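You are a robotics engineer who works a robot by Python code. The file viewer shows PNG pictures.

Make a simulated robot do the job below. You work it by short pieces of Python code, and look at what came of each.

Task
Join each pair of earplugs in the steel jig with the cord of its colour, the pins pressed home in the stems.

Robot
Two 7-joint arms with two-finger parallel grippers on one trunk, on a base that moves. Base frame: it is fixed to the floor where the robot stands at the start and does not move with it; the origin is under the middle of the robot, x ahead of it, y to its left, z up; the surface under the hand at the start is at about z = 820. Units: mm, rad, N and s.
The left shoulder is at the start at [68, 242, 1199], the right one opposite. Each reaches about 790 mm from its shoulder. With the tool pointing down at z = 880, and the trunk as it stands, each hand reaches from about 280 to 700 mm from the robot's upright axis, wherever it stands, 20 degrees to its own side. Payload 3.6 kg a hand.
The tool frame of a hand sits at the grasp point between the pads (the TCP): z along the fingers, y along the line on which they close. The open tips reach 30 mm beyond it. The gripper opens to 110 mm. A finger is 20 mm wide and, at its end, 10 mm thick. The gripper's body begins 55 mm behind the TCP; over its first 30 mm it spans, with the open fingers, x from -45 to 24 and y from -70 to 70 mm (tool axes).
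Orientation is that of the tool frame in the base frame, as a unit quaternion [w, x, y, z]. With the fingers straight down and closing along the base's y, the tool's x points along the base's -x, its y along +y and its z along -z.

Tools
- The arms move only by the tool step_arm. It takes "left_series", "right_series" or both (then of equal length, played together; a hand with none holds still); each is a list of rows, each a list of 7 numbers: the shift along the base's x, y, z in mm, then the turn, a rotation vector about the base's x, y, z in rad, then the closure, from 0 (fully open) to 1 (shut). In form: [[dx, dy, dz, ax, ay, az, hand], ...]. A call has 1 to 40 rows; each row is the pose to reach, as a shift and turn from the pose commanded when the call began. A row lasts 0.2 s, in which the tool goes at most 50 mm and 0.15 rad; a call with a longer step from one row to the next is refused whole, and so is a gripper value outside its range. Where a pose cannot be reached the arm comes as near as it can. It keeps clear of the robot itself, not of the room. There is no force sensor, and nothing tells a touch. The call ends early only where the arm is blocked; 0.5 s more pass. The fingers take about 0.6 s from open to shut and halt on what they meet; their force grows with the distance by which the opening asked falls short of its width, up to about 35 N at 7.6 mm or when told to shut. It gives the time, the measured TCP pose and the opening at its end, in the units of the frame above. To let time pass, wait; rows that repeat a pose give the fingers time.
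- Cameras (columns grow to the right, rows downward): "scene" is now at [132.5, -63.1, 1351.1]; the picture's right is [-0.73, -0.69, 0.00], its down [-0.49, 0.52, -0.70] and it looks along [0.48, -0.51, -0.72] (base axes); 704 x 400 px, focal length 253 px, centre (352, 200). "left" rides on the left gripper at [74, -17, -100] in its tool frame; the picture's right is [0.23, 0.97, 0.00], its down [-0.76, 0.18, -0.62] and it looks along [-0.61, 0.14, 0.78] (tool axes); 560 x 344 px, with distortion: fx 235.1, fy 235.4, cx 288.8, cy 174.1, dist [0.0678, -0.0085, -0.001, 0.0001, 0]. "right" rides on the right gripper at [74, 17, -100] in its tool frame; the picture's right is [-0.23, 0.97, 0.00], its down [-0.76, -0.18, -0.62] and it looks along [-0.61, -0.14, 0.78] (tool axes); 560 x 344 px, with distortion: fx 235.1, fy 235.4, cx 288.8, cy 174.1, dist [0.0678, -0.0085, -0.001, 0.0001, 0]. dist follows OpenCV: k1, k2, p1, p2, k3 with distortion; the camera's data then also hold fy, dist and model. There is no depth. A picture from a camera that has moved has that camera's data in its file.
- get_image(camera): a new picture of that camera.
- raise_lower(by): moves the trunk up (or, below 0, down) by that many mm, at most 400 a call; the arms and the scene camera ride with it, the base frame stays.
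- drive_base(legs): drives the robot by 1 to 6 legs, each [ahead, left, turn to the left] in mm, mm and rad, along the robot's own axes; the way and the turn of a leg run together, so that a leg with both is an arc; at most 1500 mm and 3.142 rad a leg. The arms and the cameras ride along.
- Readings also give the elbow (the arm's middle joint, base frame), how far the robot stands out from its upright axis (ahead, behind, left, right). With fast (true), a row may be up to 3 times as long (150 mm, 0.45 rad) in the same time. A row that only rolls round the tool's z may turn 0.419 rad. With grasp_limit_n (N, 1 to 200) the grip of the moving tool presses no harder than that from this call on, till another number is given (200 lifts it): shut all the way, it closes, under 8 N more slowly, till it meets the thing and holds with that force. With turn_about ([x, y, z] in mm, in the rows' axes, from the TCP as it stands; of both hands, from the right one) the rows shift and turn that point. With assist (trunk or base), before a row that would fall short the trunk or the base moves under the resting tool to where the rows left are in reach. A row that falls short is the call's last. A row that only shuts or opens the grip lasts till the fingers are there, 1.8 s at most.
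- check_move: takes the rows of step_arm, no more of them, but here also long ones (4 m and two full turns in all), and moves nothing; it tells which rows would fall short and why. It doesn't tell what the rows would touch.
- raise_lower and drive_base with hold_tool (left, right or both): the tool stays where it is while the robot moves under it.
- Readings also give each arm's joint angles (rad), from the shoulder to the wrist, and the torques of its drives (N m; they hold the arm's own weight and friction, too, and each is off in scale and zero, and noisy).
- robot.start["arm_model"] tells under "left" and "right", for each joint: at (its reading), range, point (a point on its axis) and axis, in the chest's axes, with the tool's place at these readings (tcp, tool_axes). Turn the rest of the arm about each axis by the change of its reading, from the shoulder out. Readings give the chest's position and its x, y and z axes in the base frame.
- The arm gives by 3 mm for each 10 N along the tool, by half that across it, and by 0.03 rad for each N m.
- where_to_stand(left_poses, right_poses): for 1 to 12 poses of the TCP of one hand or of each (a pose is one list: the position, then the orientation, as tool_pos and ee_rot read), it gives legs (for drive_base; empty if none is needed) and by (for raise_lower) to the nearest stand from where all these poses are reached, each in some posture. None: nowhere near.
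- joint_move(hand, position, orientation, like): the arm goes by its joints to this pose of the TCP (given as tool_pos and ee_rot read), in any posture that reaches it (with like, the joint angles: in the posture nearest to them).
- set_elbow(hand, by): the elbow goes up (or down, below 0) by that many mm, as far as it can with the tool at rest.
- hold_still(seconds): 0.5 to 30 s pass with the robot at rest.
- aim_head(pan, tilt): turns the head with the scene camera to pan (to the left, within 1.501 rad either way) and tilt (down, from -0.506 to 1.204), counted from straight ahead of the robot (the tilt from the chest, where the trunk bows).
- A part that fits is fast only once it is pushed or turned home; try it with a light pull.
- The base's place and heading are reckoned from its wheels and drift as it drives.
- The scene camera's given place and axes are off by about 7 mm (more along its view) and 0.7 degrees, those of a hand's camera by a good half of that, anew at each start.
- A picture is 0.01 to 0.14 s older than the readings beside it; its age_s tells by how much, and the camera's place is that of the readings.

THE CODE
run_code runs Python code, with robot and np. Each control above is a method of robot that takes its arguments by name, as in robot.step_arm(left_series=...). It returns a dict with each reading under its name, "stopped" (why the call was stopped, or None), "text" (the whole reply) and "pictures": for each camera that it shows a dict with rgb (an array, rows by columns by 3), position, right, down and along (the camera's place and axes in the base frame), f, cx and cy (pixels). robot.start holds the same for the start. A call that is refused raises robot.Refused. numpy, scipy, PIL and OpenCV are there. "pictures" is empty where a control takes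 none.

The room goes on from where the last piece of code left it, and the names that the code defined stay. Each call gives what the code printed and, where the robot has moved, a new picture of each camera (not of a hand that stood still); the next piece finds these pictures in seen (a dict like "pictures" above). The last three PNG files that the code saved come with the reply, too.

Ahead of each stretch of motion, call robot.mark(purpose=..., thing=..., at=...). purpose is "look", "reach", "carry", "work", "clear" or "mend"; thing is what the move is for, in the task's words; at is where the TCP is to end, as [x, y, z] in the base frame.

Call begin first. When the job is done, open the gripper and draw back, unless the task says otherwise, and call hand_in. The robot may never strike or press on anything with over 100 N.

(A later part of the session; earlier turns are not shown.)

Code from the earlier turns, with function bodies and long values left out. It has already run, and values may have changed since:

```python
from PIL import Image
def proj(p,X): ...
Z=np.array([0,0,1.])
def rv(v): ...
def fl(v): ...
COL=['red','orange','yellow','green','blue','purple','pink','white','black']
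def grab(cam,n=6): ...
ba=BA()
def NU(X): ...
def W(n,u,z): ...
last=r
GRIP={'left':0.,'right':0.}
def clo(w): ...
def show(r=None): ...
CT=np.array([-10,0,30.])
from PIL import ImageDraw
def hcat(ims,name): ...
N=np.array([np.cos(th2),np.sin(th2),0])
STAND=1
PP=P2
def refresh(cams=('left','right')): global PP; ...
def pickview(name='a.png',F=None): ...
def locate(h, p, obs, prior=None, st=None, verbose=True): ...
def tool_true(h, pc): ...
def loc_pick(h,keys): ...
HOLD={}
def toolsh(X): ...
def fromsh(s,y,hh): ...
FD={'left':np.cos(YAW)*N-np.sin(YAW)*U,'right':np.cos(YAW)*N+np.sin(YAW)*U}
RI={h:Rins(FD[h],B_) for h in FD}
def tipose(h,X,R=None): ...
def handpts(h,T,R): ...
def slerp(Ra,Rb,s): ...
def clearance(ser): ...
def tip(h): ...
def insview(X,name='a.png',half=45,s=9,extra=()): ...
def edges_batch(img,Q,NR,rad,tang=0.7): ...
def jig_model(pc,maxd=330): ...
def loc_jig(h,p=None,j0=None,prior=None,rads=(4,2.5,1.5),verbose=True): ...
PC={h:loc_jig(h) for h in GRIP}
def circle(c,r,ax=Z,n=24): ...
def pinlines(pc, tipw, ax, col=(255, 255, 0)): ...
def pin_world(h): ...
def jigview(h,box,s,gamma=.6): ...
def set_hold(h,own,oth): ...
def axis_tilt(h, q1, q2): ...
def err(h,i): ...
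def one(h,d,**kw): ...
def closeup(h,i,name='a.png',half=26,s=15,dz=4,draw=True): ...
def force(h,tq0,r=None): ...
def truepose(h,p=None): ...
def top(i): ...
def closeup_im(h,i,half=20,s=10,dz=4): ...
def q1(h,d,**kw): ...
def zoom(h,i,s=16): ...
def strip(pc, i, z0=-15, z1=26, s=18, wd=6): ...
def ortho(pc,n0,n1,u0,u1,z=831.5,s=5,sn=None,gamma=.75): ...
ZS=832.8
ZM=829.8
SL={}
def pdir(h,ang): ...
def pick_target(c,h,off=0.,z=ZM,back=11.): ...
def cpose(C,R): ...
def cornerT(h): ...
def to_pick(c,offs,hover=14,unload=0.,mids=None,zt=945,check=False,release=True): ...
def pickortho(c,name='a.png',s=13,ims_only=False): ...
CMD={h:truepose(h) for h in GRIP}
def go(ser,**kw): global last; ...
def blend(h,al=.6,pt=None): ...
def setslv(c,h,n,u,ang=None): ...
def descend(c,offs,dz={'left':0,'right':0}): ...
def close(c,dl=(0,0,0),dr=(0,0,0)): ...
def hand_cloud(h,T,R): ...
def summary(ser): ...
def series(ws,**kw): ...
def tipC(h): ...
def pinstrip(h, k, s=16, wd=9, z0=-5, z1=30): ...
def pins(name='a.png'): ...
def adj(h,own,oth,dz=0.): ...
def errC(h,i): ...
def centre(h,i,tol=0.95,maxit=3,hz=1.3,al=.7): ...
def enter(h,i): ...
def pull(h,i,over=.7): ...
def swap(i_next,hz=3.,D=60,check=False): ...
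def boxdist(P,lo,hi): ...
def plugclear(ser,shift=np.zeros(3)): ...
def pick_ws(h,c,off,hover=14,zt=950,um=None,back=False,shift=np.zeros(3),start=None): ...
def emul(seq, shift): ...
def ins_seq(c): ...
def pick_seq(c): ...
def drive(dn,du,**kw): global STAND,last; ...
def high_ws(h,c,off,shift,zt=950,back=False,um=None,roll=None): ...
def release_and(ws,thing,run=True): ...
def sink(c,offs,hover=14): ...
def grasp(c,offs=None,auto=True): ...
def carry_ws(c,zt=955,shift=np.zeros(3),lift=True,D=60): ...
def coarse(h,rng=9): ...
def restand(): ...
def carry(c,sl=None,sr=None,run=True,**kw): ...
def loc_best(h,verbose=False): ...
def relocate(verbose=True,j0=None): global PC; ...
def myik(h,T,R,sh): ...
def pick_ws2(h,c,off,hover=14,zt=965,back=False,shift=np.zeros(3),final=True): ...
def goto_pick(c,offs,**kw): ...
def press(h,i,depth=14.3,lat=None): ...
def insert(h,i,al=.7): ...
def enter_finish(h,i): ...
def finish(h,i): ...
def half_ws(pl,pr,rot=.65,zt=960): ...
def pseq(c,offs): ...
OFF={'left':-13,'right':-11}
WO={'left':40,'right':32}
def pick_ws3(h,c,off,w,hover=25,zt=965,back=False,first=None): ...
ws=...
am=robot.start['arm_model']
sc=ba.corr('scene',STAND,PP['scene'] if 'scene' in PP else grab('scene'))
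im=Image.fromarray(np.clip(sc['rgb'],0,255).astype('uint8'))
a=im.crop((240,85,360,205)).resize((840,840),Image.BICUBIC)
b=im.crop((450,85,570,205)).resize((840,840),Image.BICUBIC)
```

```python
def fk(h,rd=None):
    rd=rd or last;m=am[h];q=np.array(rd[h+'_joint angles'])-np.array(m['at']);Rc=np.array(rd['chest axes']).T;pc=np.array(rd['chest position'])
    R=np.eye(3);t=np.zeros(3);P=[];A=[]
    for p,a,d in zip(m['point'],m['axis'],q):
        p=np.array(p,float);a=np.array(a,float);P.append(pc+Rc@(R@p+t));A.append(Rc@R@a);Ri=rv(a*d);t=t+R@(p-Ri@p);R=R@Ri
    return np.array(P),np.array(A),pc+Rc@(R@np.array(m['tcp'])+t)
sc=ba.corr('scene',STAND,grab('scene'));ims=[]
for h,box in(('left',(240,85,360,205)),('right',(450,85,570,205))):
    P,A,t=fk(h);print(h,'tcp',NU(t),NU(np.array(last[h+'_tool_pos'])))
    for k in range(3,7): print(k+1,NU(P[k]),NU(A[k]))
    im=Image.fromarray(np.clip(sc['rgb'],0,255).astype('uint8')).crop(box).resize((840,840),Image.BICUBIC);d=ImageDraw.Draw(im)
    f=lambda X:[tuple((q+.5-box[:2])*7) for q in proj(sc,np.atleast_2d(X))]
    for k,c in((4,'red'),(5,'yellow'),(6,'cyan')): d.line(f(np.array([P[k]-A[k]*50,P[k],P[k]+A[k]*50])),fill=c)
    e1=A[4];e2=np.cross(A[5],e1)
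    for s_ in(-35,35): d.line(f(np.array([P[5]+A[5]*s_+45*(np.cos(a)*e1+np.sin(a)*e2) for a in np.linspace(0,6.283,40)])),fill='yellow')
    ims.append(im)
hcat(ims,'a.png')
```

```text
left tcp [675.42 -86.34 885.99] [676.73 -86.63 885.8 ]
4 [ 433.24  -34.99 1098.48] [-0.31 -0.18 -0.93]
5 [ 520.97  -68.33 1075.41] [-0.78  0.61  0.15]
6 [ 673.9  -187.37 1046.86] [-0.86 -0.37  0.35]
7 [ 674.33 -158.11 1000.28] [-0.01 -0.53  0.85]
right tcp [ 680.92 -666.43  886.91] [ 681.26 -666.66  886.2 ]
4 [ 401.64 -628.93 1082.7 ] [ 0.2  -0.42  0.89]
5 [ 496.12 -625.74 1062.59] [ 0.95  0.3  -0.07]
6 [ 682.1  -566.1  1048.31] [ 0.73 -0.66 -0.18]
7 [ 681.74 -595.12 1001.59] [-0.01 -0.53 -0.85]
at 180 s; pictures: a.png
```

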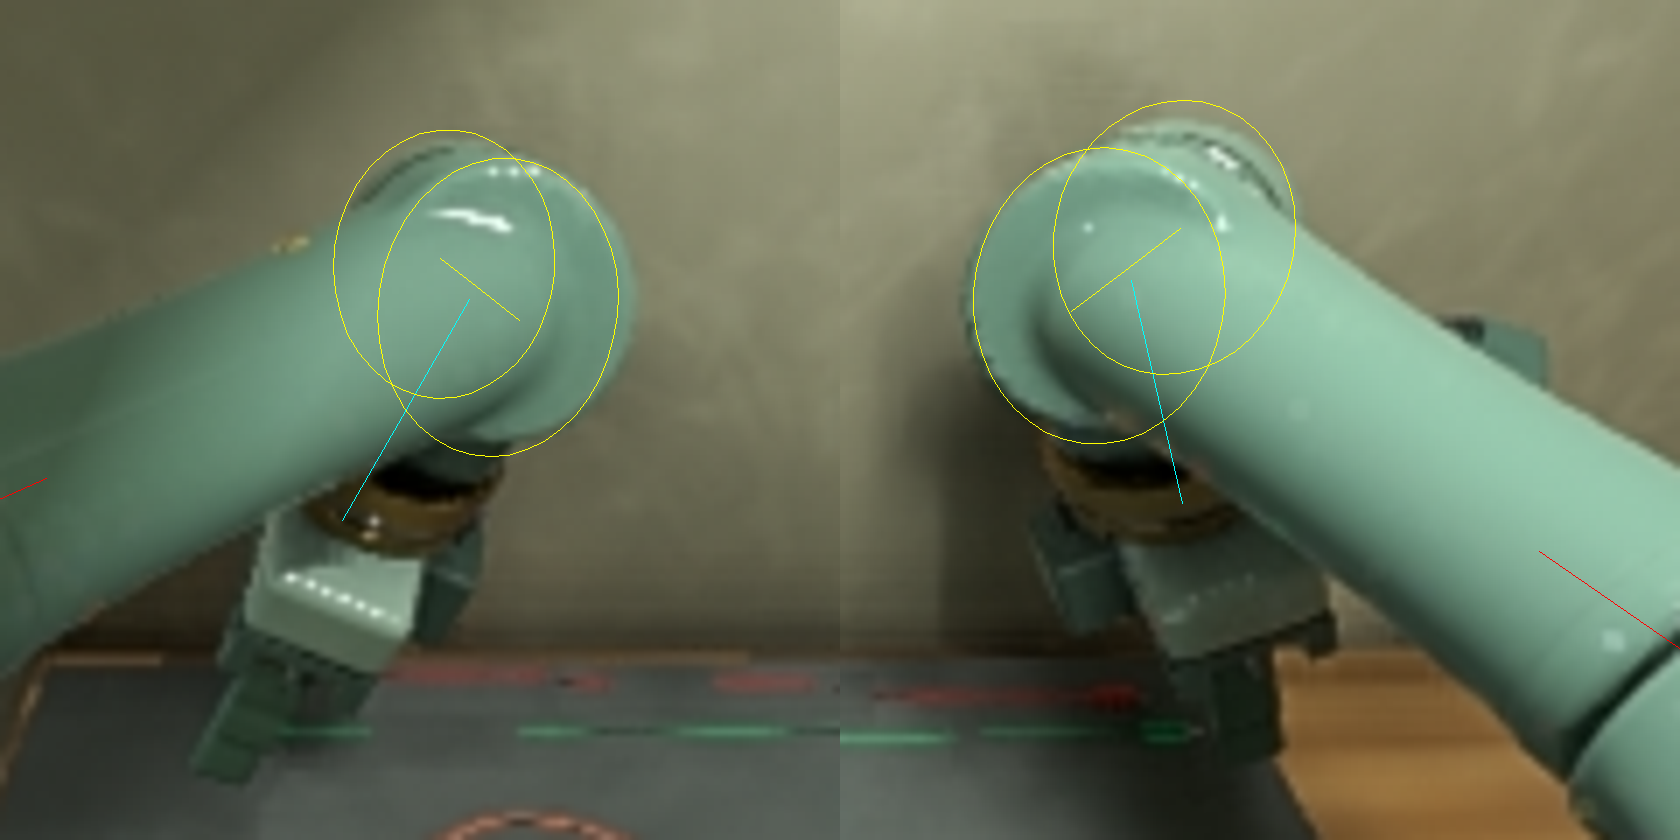

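```python
SL['green','right']['ang']=np.radians(2)
OFF={'left':3+3.3-last['left_width']/2,'right':3+1.3-last['right_width']/2};print(OFF)
for h in GRIP: print(blend(h,.7))
ws={h:[(*cpose(*pick_target('green',h,OFF[h],ZM+z)),GRIP[h]) for z in(15,8)] for h in GRIP}
ser=series(ws,vmax=12);tx=robot.check_move(**ser)['text'];print(tx,len(ser['left_series']))
if tx.startswith('every'):
    robot.mark(purpose='reach',thing='green cord, both sleeves',at=fl(ws['left'][-1][0]));go(ser);refresh();show();pickortho('green')
```

```text
{'left': -13.399999999999999, 'right': -11.25}
[-0.77 -0.97 -0.76]
[1.81 0.29 0.38]
every row is in reach 3
left [682.58 -85.63 867.5 ] w 39.4 q [1.363, 0.009, -1.4, 0.559, 1.48, -2.07, -0.284] elb [ 432.66  -59.43 1094.8 ]
right [ 684.42 -664.23  867.  ] w 31.1 q [1.237, 0.436, -1.108, 0.824, 1.21, -1.976, -0.634] elb [ 397.9  -623.17 1075.  ]
t 181.3 base [-11.9, -281.6, -0.278] chest [37.7, -295.0, 1200.3]
left corner [683.71 -79.21 837.77] sleeve {'n': 695.6, 'u': -67.5, 'ang': 0.0}
right corner [ 683.23 -672.53  837.62] sleeve {'n': 695.0, 'u': -682.9, 'ang': np.float64(0.03)}
at 181 s; pictures: scene, right, left, a.png
```

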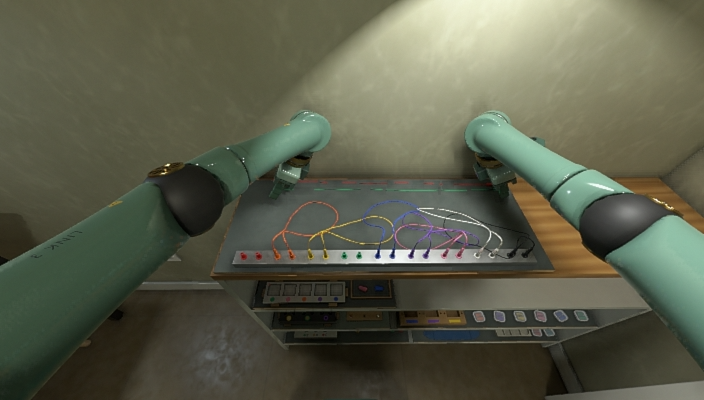

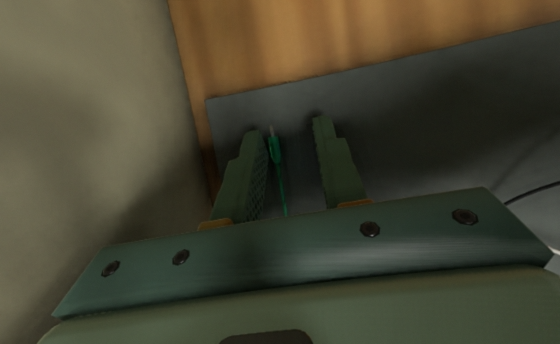

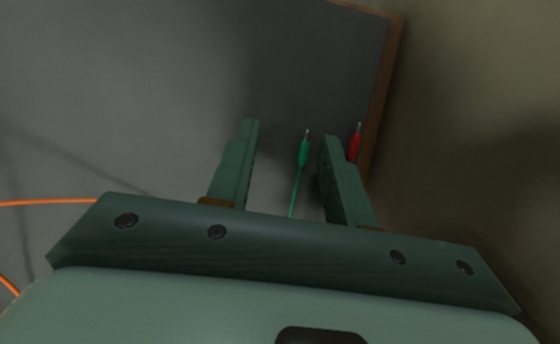

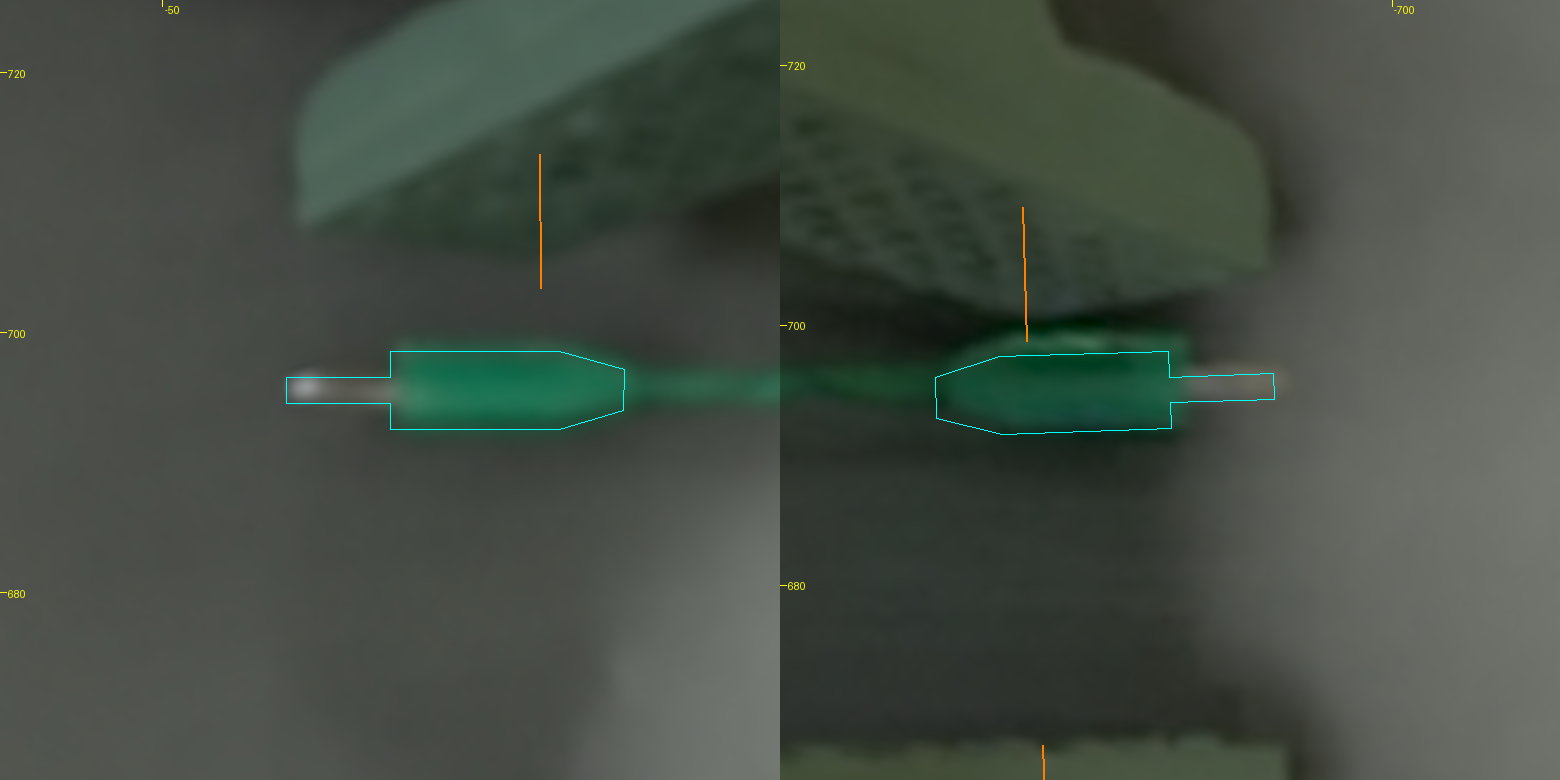

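```python
setslv('green','left',695.8,-67.9);setslv('green','right',695.2,-683.8)
d={'left':W(-.8,0,ZM-837.77),'right':W(.8,-.4,ZM-837.62)}
ser={h+'_series':[fl([d[h][0]*a,d[h][1]*a,d[h][2]*b,0,0,0,GRIP[h]]) for a,b in((1,.25),(1,.7),(1,1))] for h in GRIP}
tx=robot.check_move(**ser)['text'];print(tx)
if tx.startswith('every'):
    robot.mark(purpose='reach',thing='green cord, both sleeves',at=fl(CMD['left'][0]+d['left']));go(ser);refresh();show();pickortho('green')
```

```text
every row is in reach
left [682.25 -85.93 859.5 ] w 39.3 q [1.354, -0.009, -1.407, 0.525, 1.459, -2.037, -0.305] elb [ 430.68  -65.38 1093.4 ]
right [ 683.71 -665.04  860.4 ] w 31.1 q [1.232, 0.426, -1.115, 0.796, 1.189, -1.941, -0.651] elb [ 399.72 -622.25 1072.9 ]
t 182.3 base [-11.9, -281.6, -0.278] chest [37.3, -294.8, 1200.4]
left corner [682.94 -80.08 829.91] sleeve {'n': 695.8, 'u': -67.9, 'ang': 0.0}
right corner [ 683.45 -673.19  830.74] sleeve {'n': 695.2, 'u': -683.8, 'ang': np.float64(0.03)}
at 182 s; pictures: scene, right, left, a.png
```

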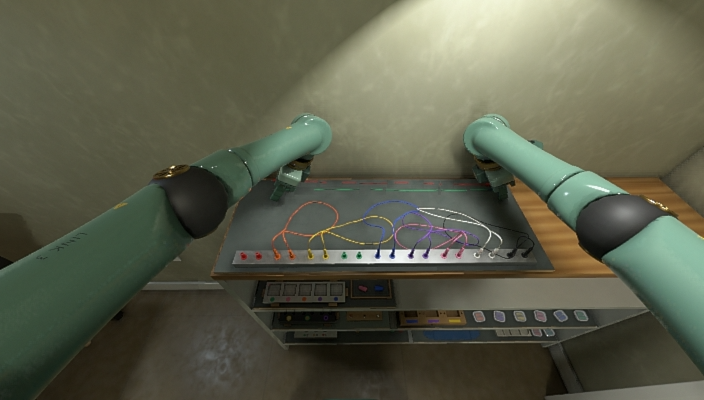

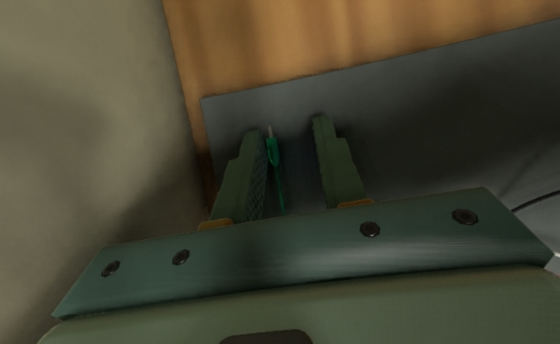

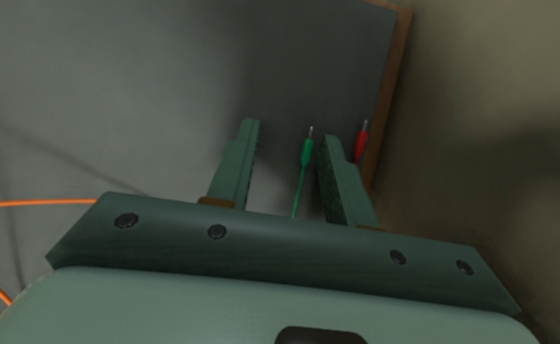

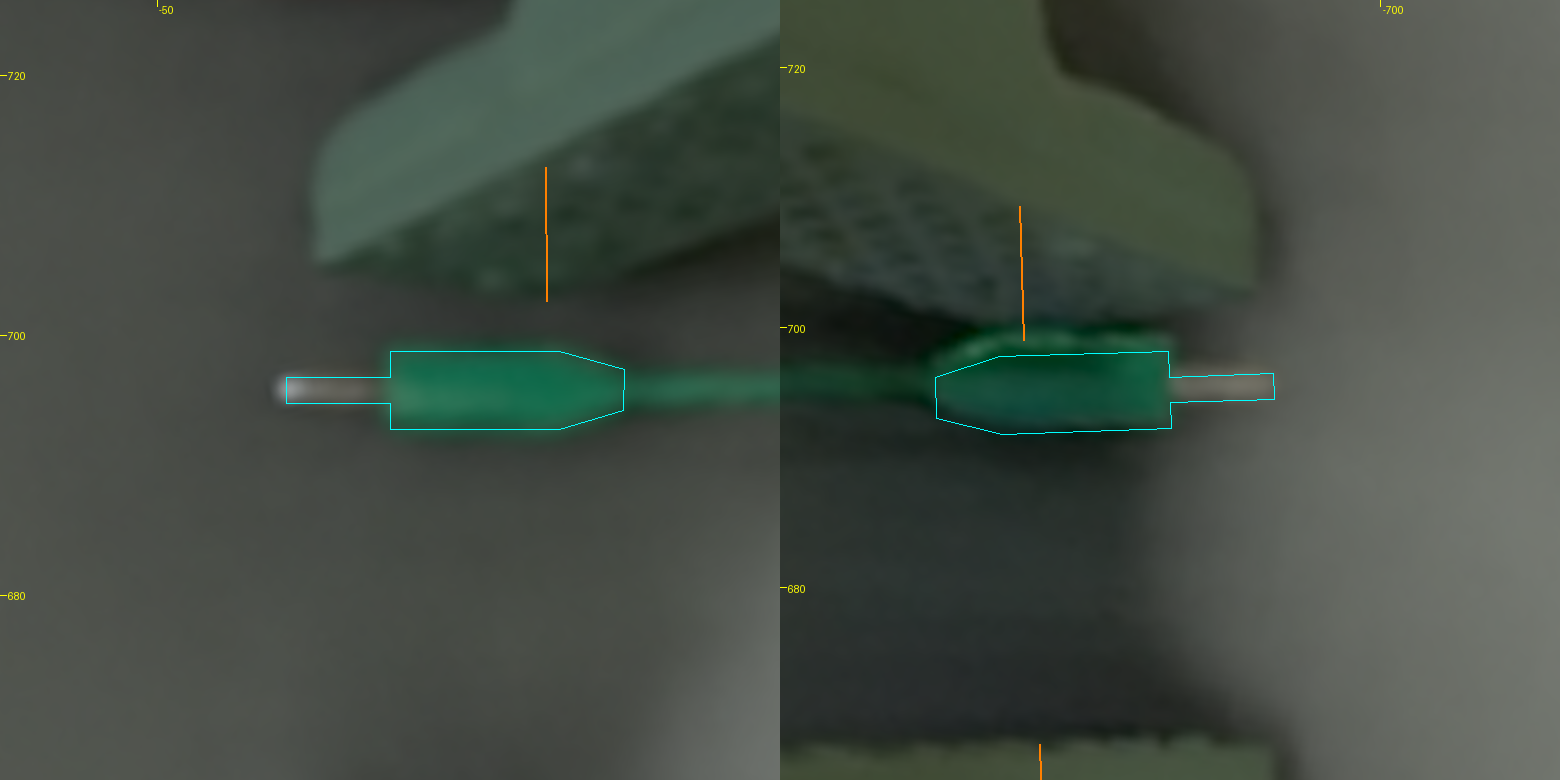

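```python
d={'left':W(0,1,0),'right':W(0,0,-.8)};wd={'left':(30,21,12),'right':(25,18,12)}
ser={h+'_series':[fl([*d[h],0,0,0,clo(w)]) for w in wd[h]]+[fl([*d[h],0,0,0,1])] for h in GRIP}
robot.mark(purpose='reach',thing='green cord, grip both sleeves',at=fl(CMD['left'][0]+d['left']));go(ser,grasp_limit_n=25);refresh();show()
setslv('green','left',NU(cornerT('left'))[0],-68);setslv('green','right',NU(cornerT('right'))[0]+.4,-683.8);pickortho('green')
```

```text
left [682.31 -85.4  861.2 ] w 5.2 q [1.354, -0.003, -1.403, 0.532, 1.457, -2.033, -0.307] elb [ 430.86  -61.9  1094.1 ]
right [ 683.05 -665.64  860.9 ] w 5.3 q [1.23, 0.428, -1.115, 0.799, 1.189, -1.943, -0.649] elb [ 401.01 -621.69 1072.6 ]
t 184.8 base [-11.9, -281.6, -0.278] chest [38.3, -294.8, 1199.9]
left corner [682.25 -79.38 829.03] sleeve {'n': np.float64(682.25), 'u': -68, 'ang': 0.0}
right corner [ 682.08 -670.92  829.81] sleeve {'n': np.float64(682.48), 'u': -683.8, 'ang': np.float64(0.03)}
at 185 s; pictures: scene, right, left, a.png
```

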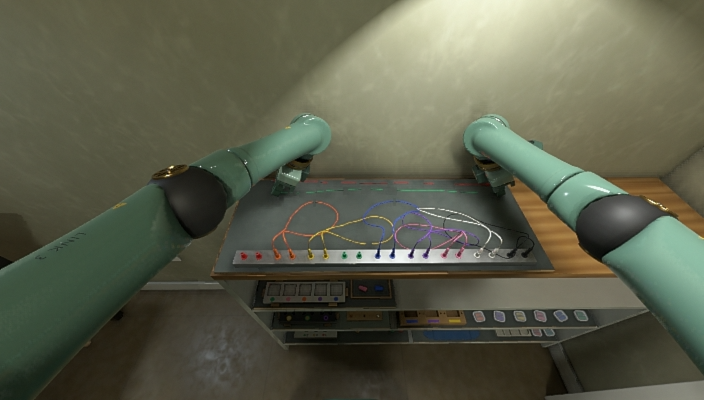

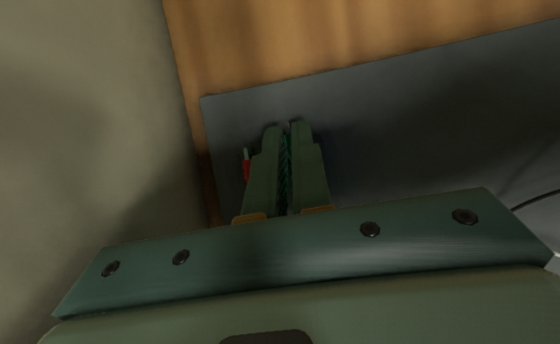

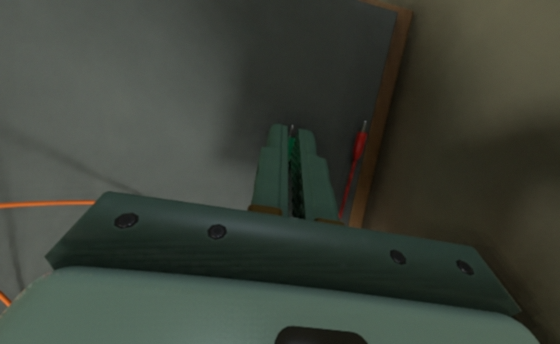

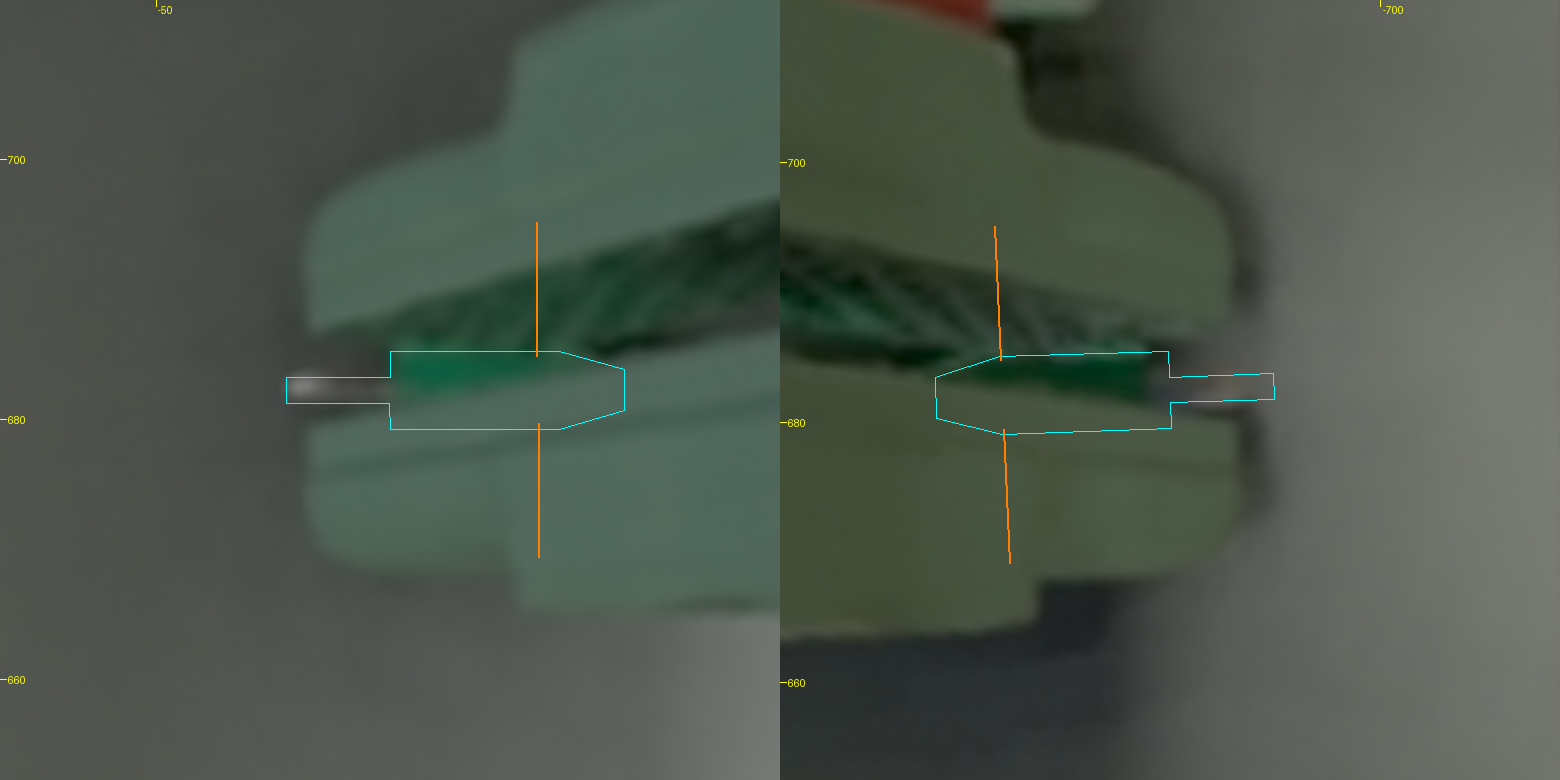

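```python
REDP={h:ba.corr(h,STAND,PP[h]) for h in GRIP}
hcat([ortho(REDP['left'],700,765,-130,-35,z=ZS,s=9,gamma=.55),ortho(REDP['right'],700,765,-720,-625,z=ZS,s=9,gamma=.55)],'a.png')
for h in GRIP: print(blend(h,.4))
carry('green',18.95,19.3,run=False,zt=965)
```

```text
[ 0.84 -1.88 -0.8 ]
[-2.09  1.78  0.63]
every row is in reach
rows 21 hand gap 40
left max n 736.0 tips [(682, -71, 844), (678, -87, 905), (662, -104, 949), (641, -116, 961), (617, -129, 970), (592, -142, 975), (567, -163, 976), (543, -199, 974), (517, -232, 968), (485, -258, 909), (482, -258, 879)] body min z over jig 904.0
right max n 737.0 tips [(684, -679, 844), (679, -660, 904), (665, -624, 948), (643, -592, 961), (616, -560, 969), (589, -522, 975), (565, -463, 976), (538, -385, 975), (511, -332, 969), (460, -316, 923), (439, -304, 903)] body min z over jig 975.0
near plugs {'left': {5: (7.5, 20), 6: (8.3, 20)}, 'right': {}}
at 185 s; pictures: scene, a.png
```

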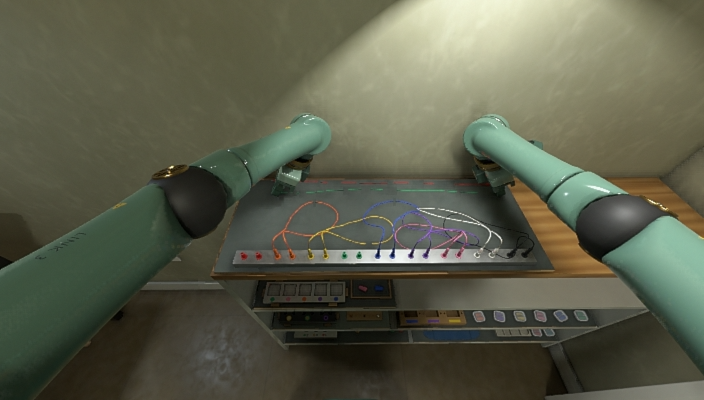

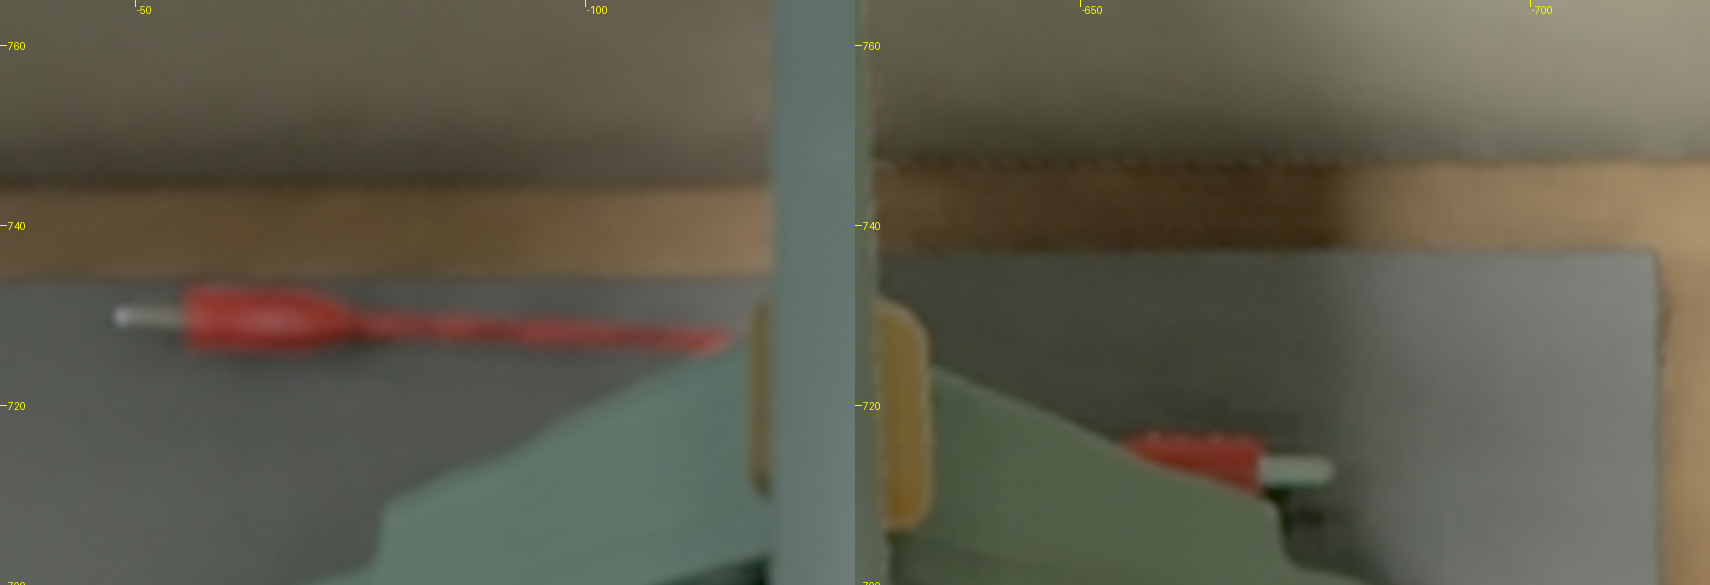

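```python
setslv('red','left',729.6,-55.5,-2);setslv('red','right',713,-670,-1.5)
def carry_ws(c,zt=955,shift=np.zeros(3),lift=True,D=60,away=7):
    i=2*COL.index(c);g={'left':top(i)+Z*6-shift,'right':top(i)-FD['right']*D+Z*29-shift};ws={}
    for h,sg in(('left',-1),('right',1)):
        t=NU(tipC(h));R0_=CMD[h][1];e=NU(g[h]);nb=e[0]+(40 if h=='left' else 75);pts=[]
        uu=lambda s:t[1]+(e[1]-t[1])*s;nn=lambda s:t[0]+(nb-t[0])*s
        if lift: pts+=[(0,W(t[0]-away,t[1]+sg*5,860)),(.15,W(nn(.1)-away*2,uu(.1)+sg*12,zt-25))]
        pts+=[(.6,W(nn(.6),uu(.5)-sg*20,zt)),(.95,W(nb,e[1]-sg*32,zt-5)),(1,W(e[0]+(3 if h=='left' else 27),e[1]-sg*(0 if h=='left' else 14),e[2]+26)),(1,g[h])]
        ws[h]=[(*tipose(h,X,slerp(R0_,RI[h],s)),1.) for s,X in pts]
    return ws
carry('green',18.95,19.3,zt=968)
```

```text
every row is in reach
rows 21 hand gap 40
left max n 734.0 tips [(679, -71, 844), (666, -86, 904), (649, -104, 951), (631, -116, 964), (612, -128, 972), (591, -141, 977), (568, -164, 979), (544, -199, 977), (517, -232, 970), (485, -258, 909), (482, -258, 879)] body min z over jig 904.0
right max n 734.0 tips [(681, -679, 844), (668, -660, 903), (651, -626, 950), (632, -594, 963), (610, -562, 972), (589, -523, 978), (565, -464, 979), (538, -385, 978), (510, -332, 972), (460, -316, 923), (439, -304, 903)] body min z over jig 976.0
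near plugs {'left': {5: (7.5, 20), 6: (8.3, 20)}, 'right': {}}
left [ 464.4  -238.05  895.4 ] w 5.2 q [0.375, 0.613, -0.93, 2.271, 0.473, -1.061, 0.728] elb [218.88 130.09 939.1 ]
right [ 420.97 -320.47  918.4 ] w 5.3 q [0.148, 0.557, -0.768, 2.442, 0.518, -1.194, 0.593] elb [ 157.06 -662.95  919.5 ]
t 189.6 base [-11.9, -281.6, -0.278] chest [38.7, -295.4, 1200.1]
left [132, 132, 132, 132] [-0.2   0.33 -0.24] {4: -0.23, 5: 0.52, 6: -0.03, 7: 0.02, 8: -0.1, 9: -0.3, 10: 0.18, 11: 0.01}
right [133, 133, 133, 133] [-2.4  -1.08  0.16] {2: 0.37, 3: -0.25, 4: -0.33, 5: -0.38, 6: 0.12, 7: 0.07, 8: 0.27, 9: -0.14, 10: -0.0}
left s,y,h [18.95  0.    2.6 ] tip [ 483.23 -258.24  869.52]
right s,y,h [19.3  0.   2.6] tip [ 439.94 -302.02  891.55]
at 190 s; pictures: scene, right, left, a.png
```

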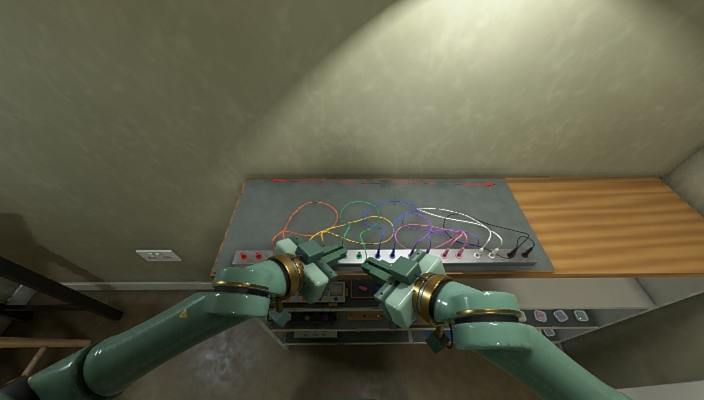

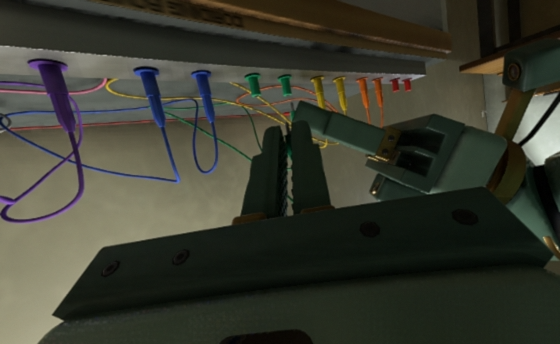

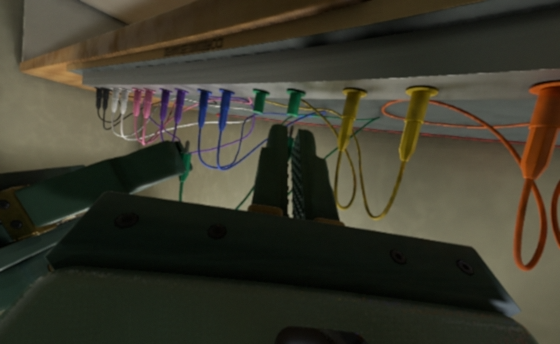

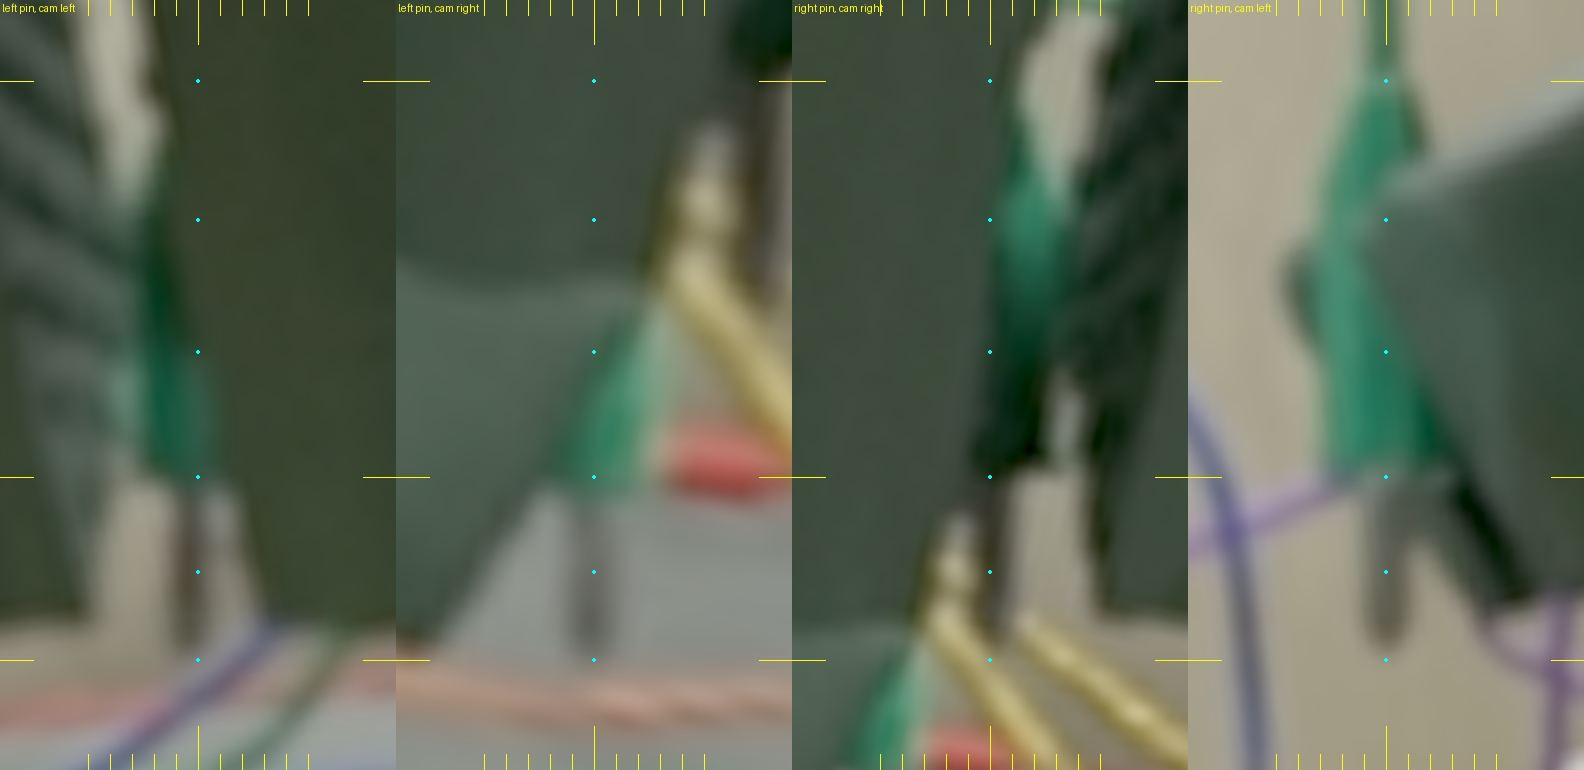

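```python
adj('left',-.35,-.15,-.15);adj('right',.05,0,.35);blend('right',.7,HOLD['right'])
hcat([strip(PC['right'],8,s=18),strip(PC['right'],9,s=18),strip(PC['right'],10,s=18),strip(PC['left'],3,s=18),strip(PC['left'],4,s=18),strip(PC['left'],5,s=18)],'b.png')
ims=insert('left',6);hcat(ims,'a.png')
```

```text
left s,y,h [19.1   0.34  2.72]
right s,y,h [18.95 -0.05  2.61]
left centre [-0.25  2.22  6.37] [-0.13  1.65  6.21] -> [-1.05  0.85  1.09]
left centre [-1.05  0.85  1.09] [-0.63  0.51  1.17] -> [ 0.14 -0.25  1.7 ]
left enter [ 0.14 -0.25  1.7 ] [ 0.08 -0.15  1.54] -> [ 0.05 -0.14 -1.47] F [-2.25  2.11 -1.18]
left press [ 0.07 -0.18 -8.31] F [-0.95  1.77 -9.41] w 5.2
left pull 6.6 [-0.   -0.13 -8.27] F [-0.76  1.05  4.01]
at 193 s; pictures: scene, left, b.png, a.png
```

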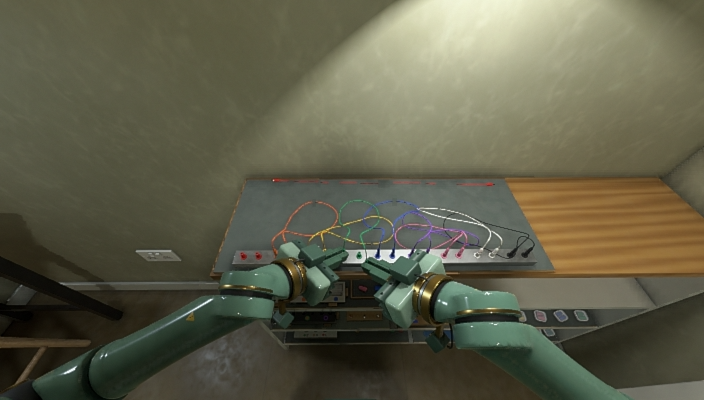

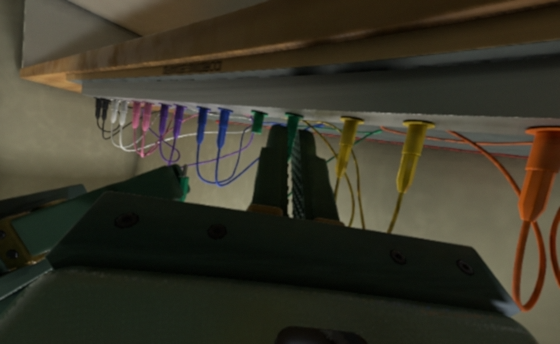

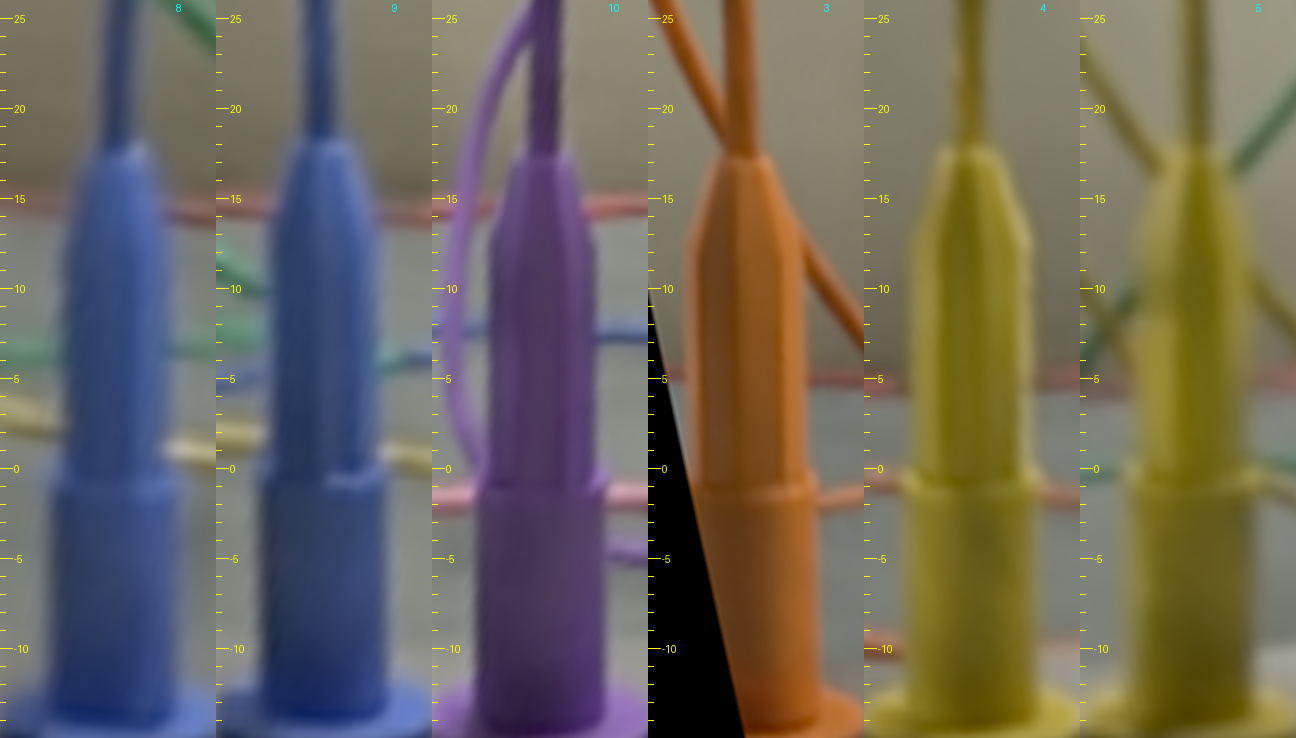

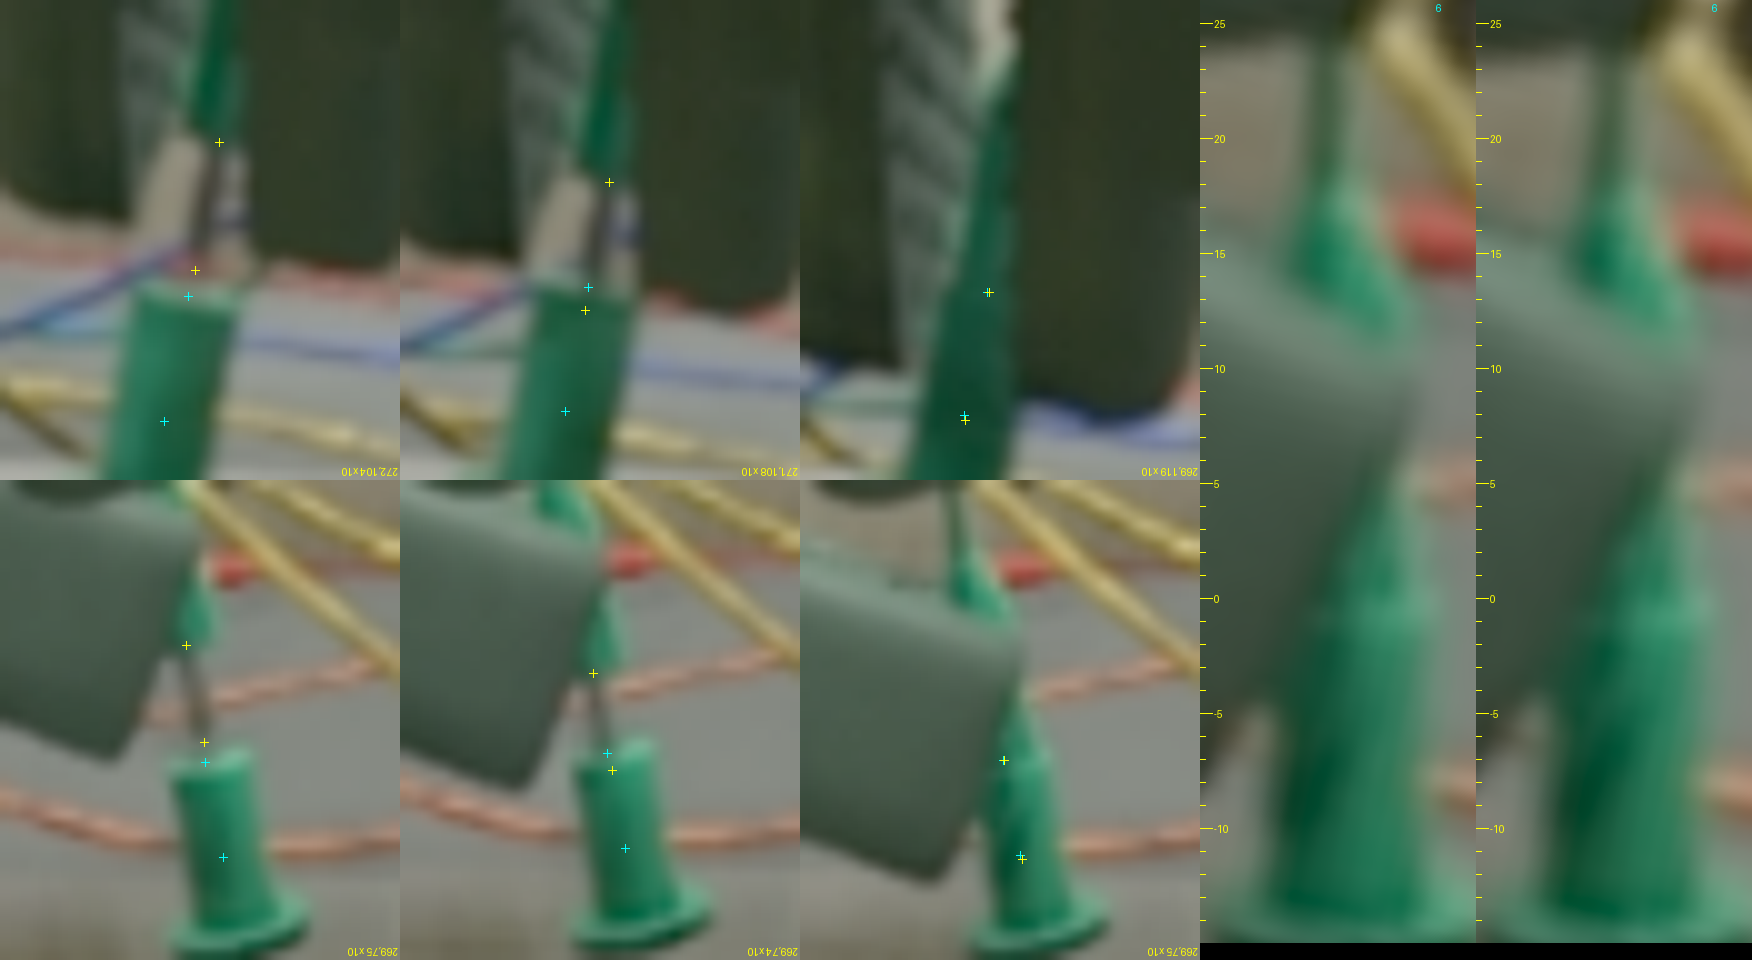

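```python
if swap(7):
    hcat([pinstrip('right','right',s=22),pinstrip('right','left',s=22),strip(PC['right'],6,s=18),strip(PC['left'],6,s=18)],'a.png');print(err('right',7))
```

```text
[-0.65 -1.56  3.25]
at 196 s; pictures: scene, right, left, a.png
```

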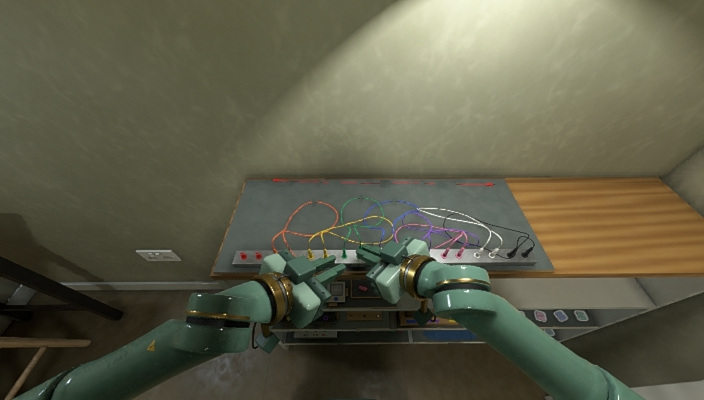

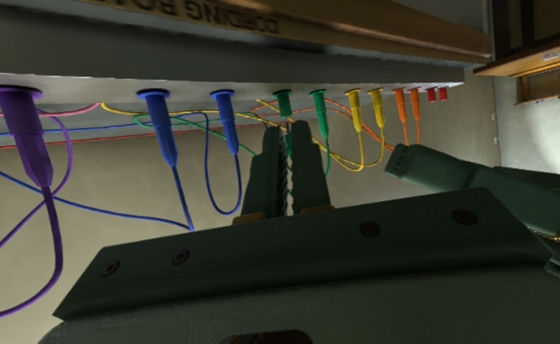

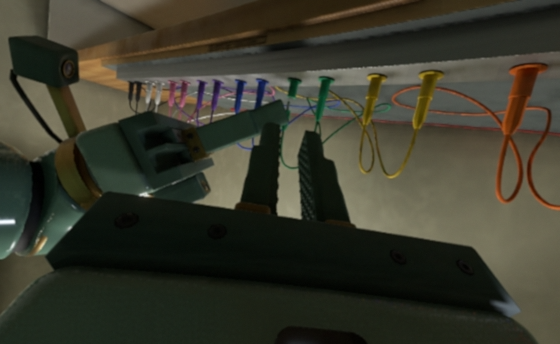

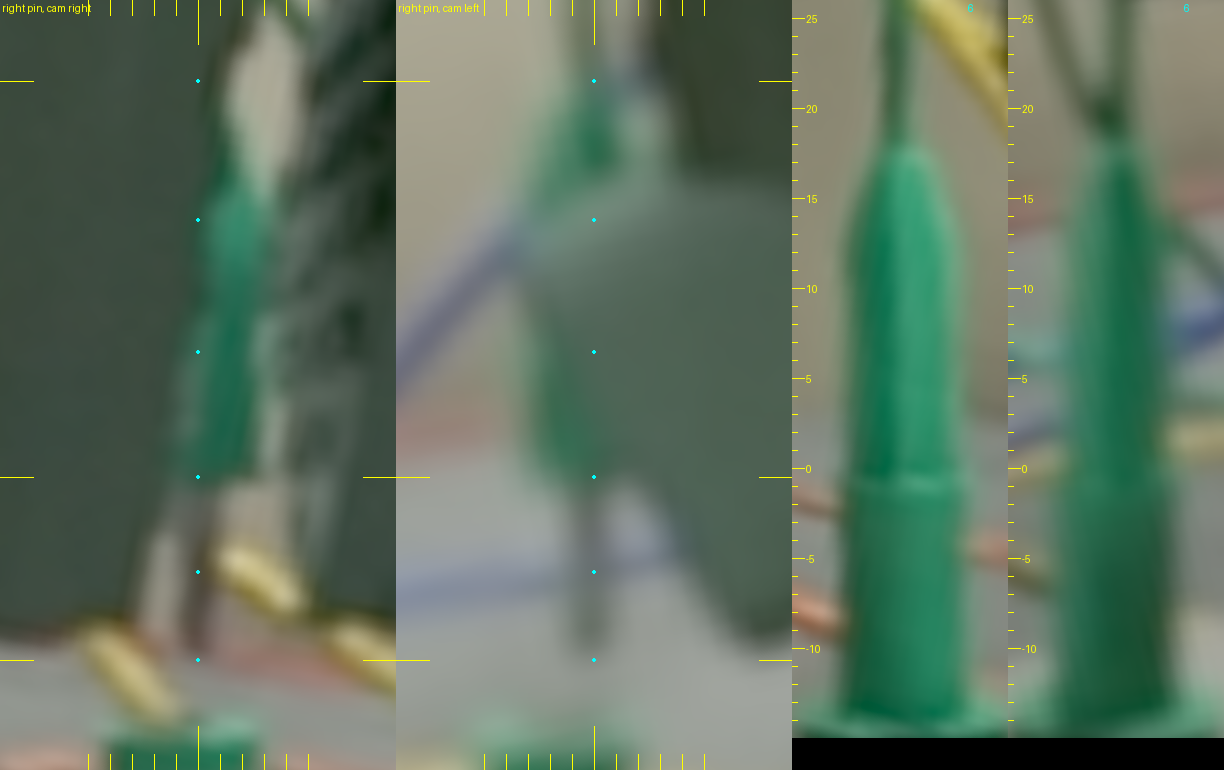

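```python
adj('right',-.1,-.1,-.1)
ims=insert('right',7,al=.6);hcat(ims,'a.png')
```

```text
right s,y,h [19.05  0.04  2.52]
right centre [-0.65 -1.43  3.15] [-0.39 -0.81  3.05] -> [-0.6  -0.04  0.76]
right enter [-0.6  -0.04  0.76] [-0.36 -0.03  0.98] -> [-0.48  0.01 -1.54] F [ 1.18 -0.11 -2.21]
right press [ 0.31  0.56 -8.64] F [  1.15   0.07 -10.46] w 5.3
right pull 6.3 [ 0.32  0.52 -8.7 ] F [ 1.63 -0.2  -0.9 ]
at 199 s; pictures: scene, right, a.png
```

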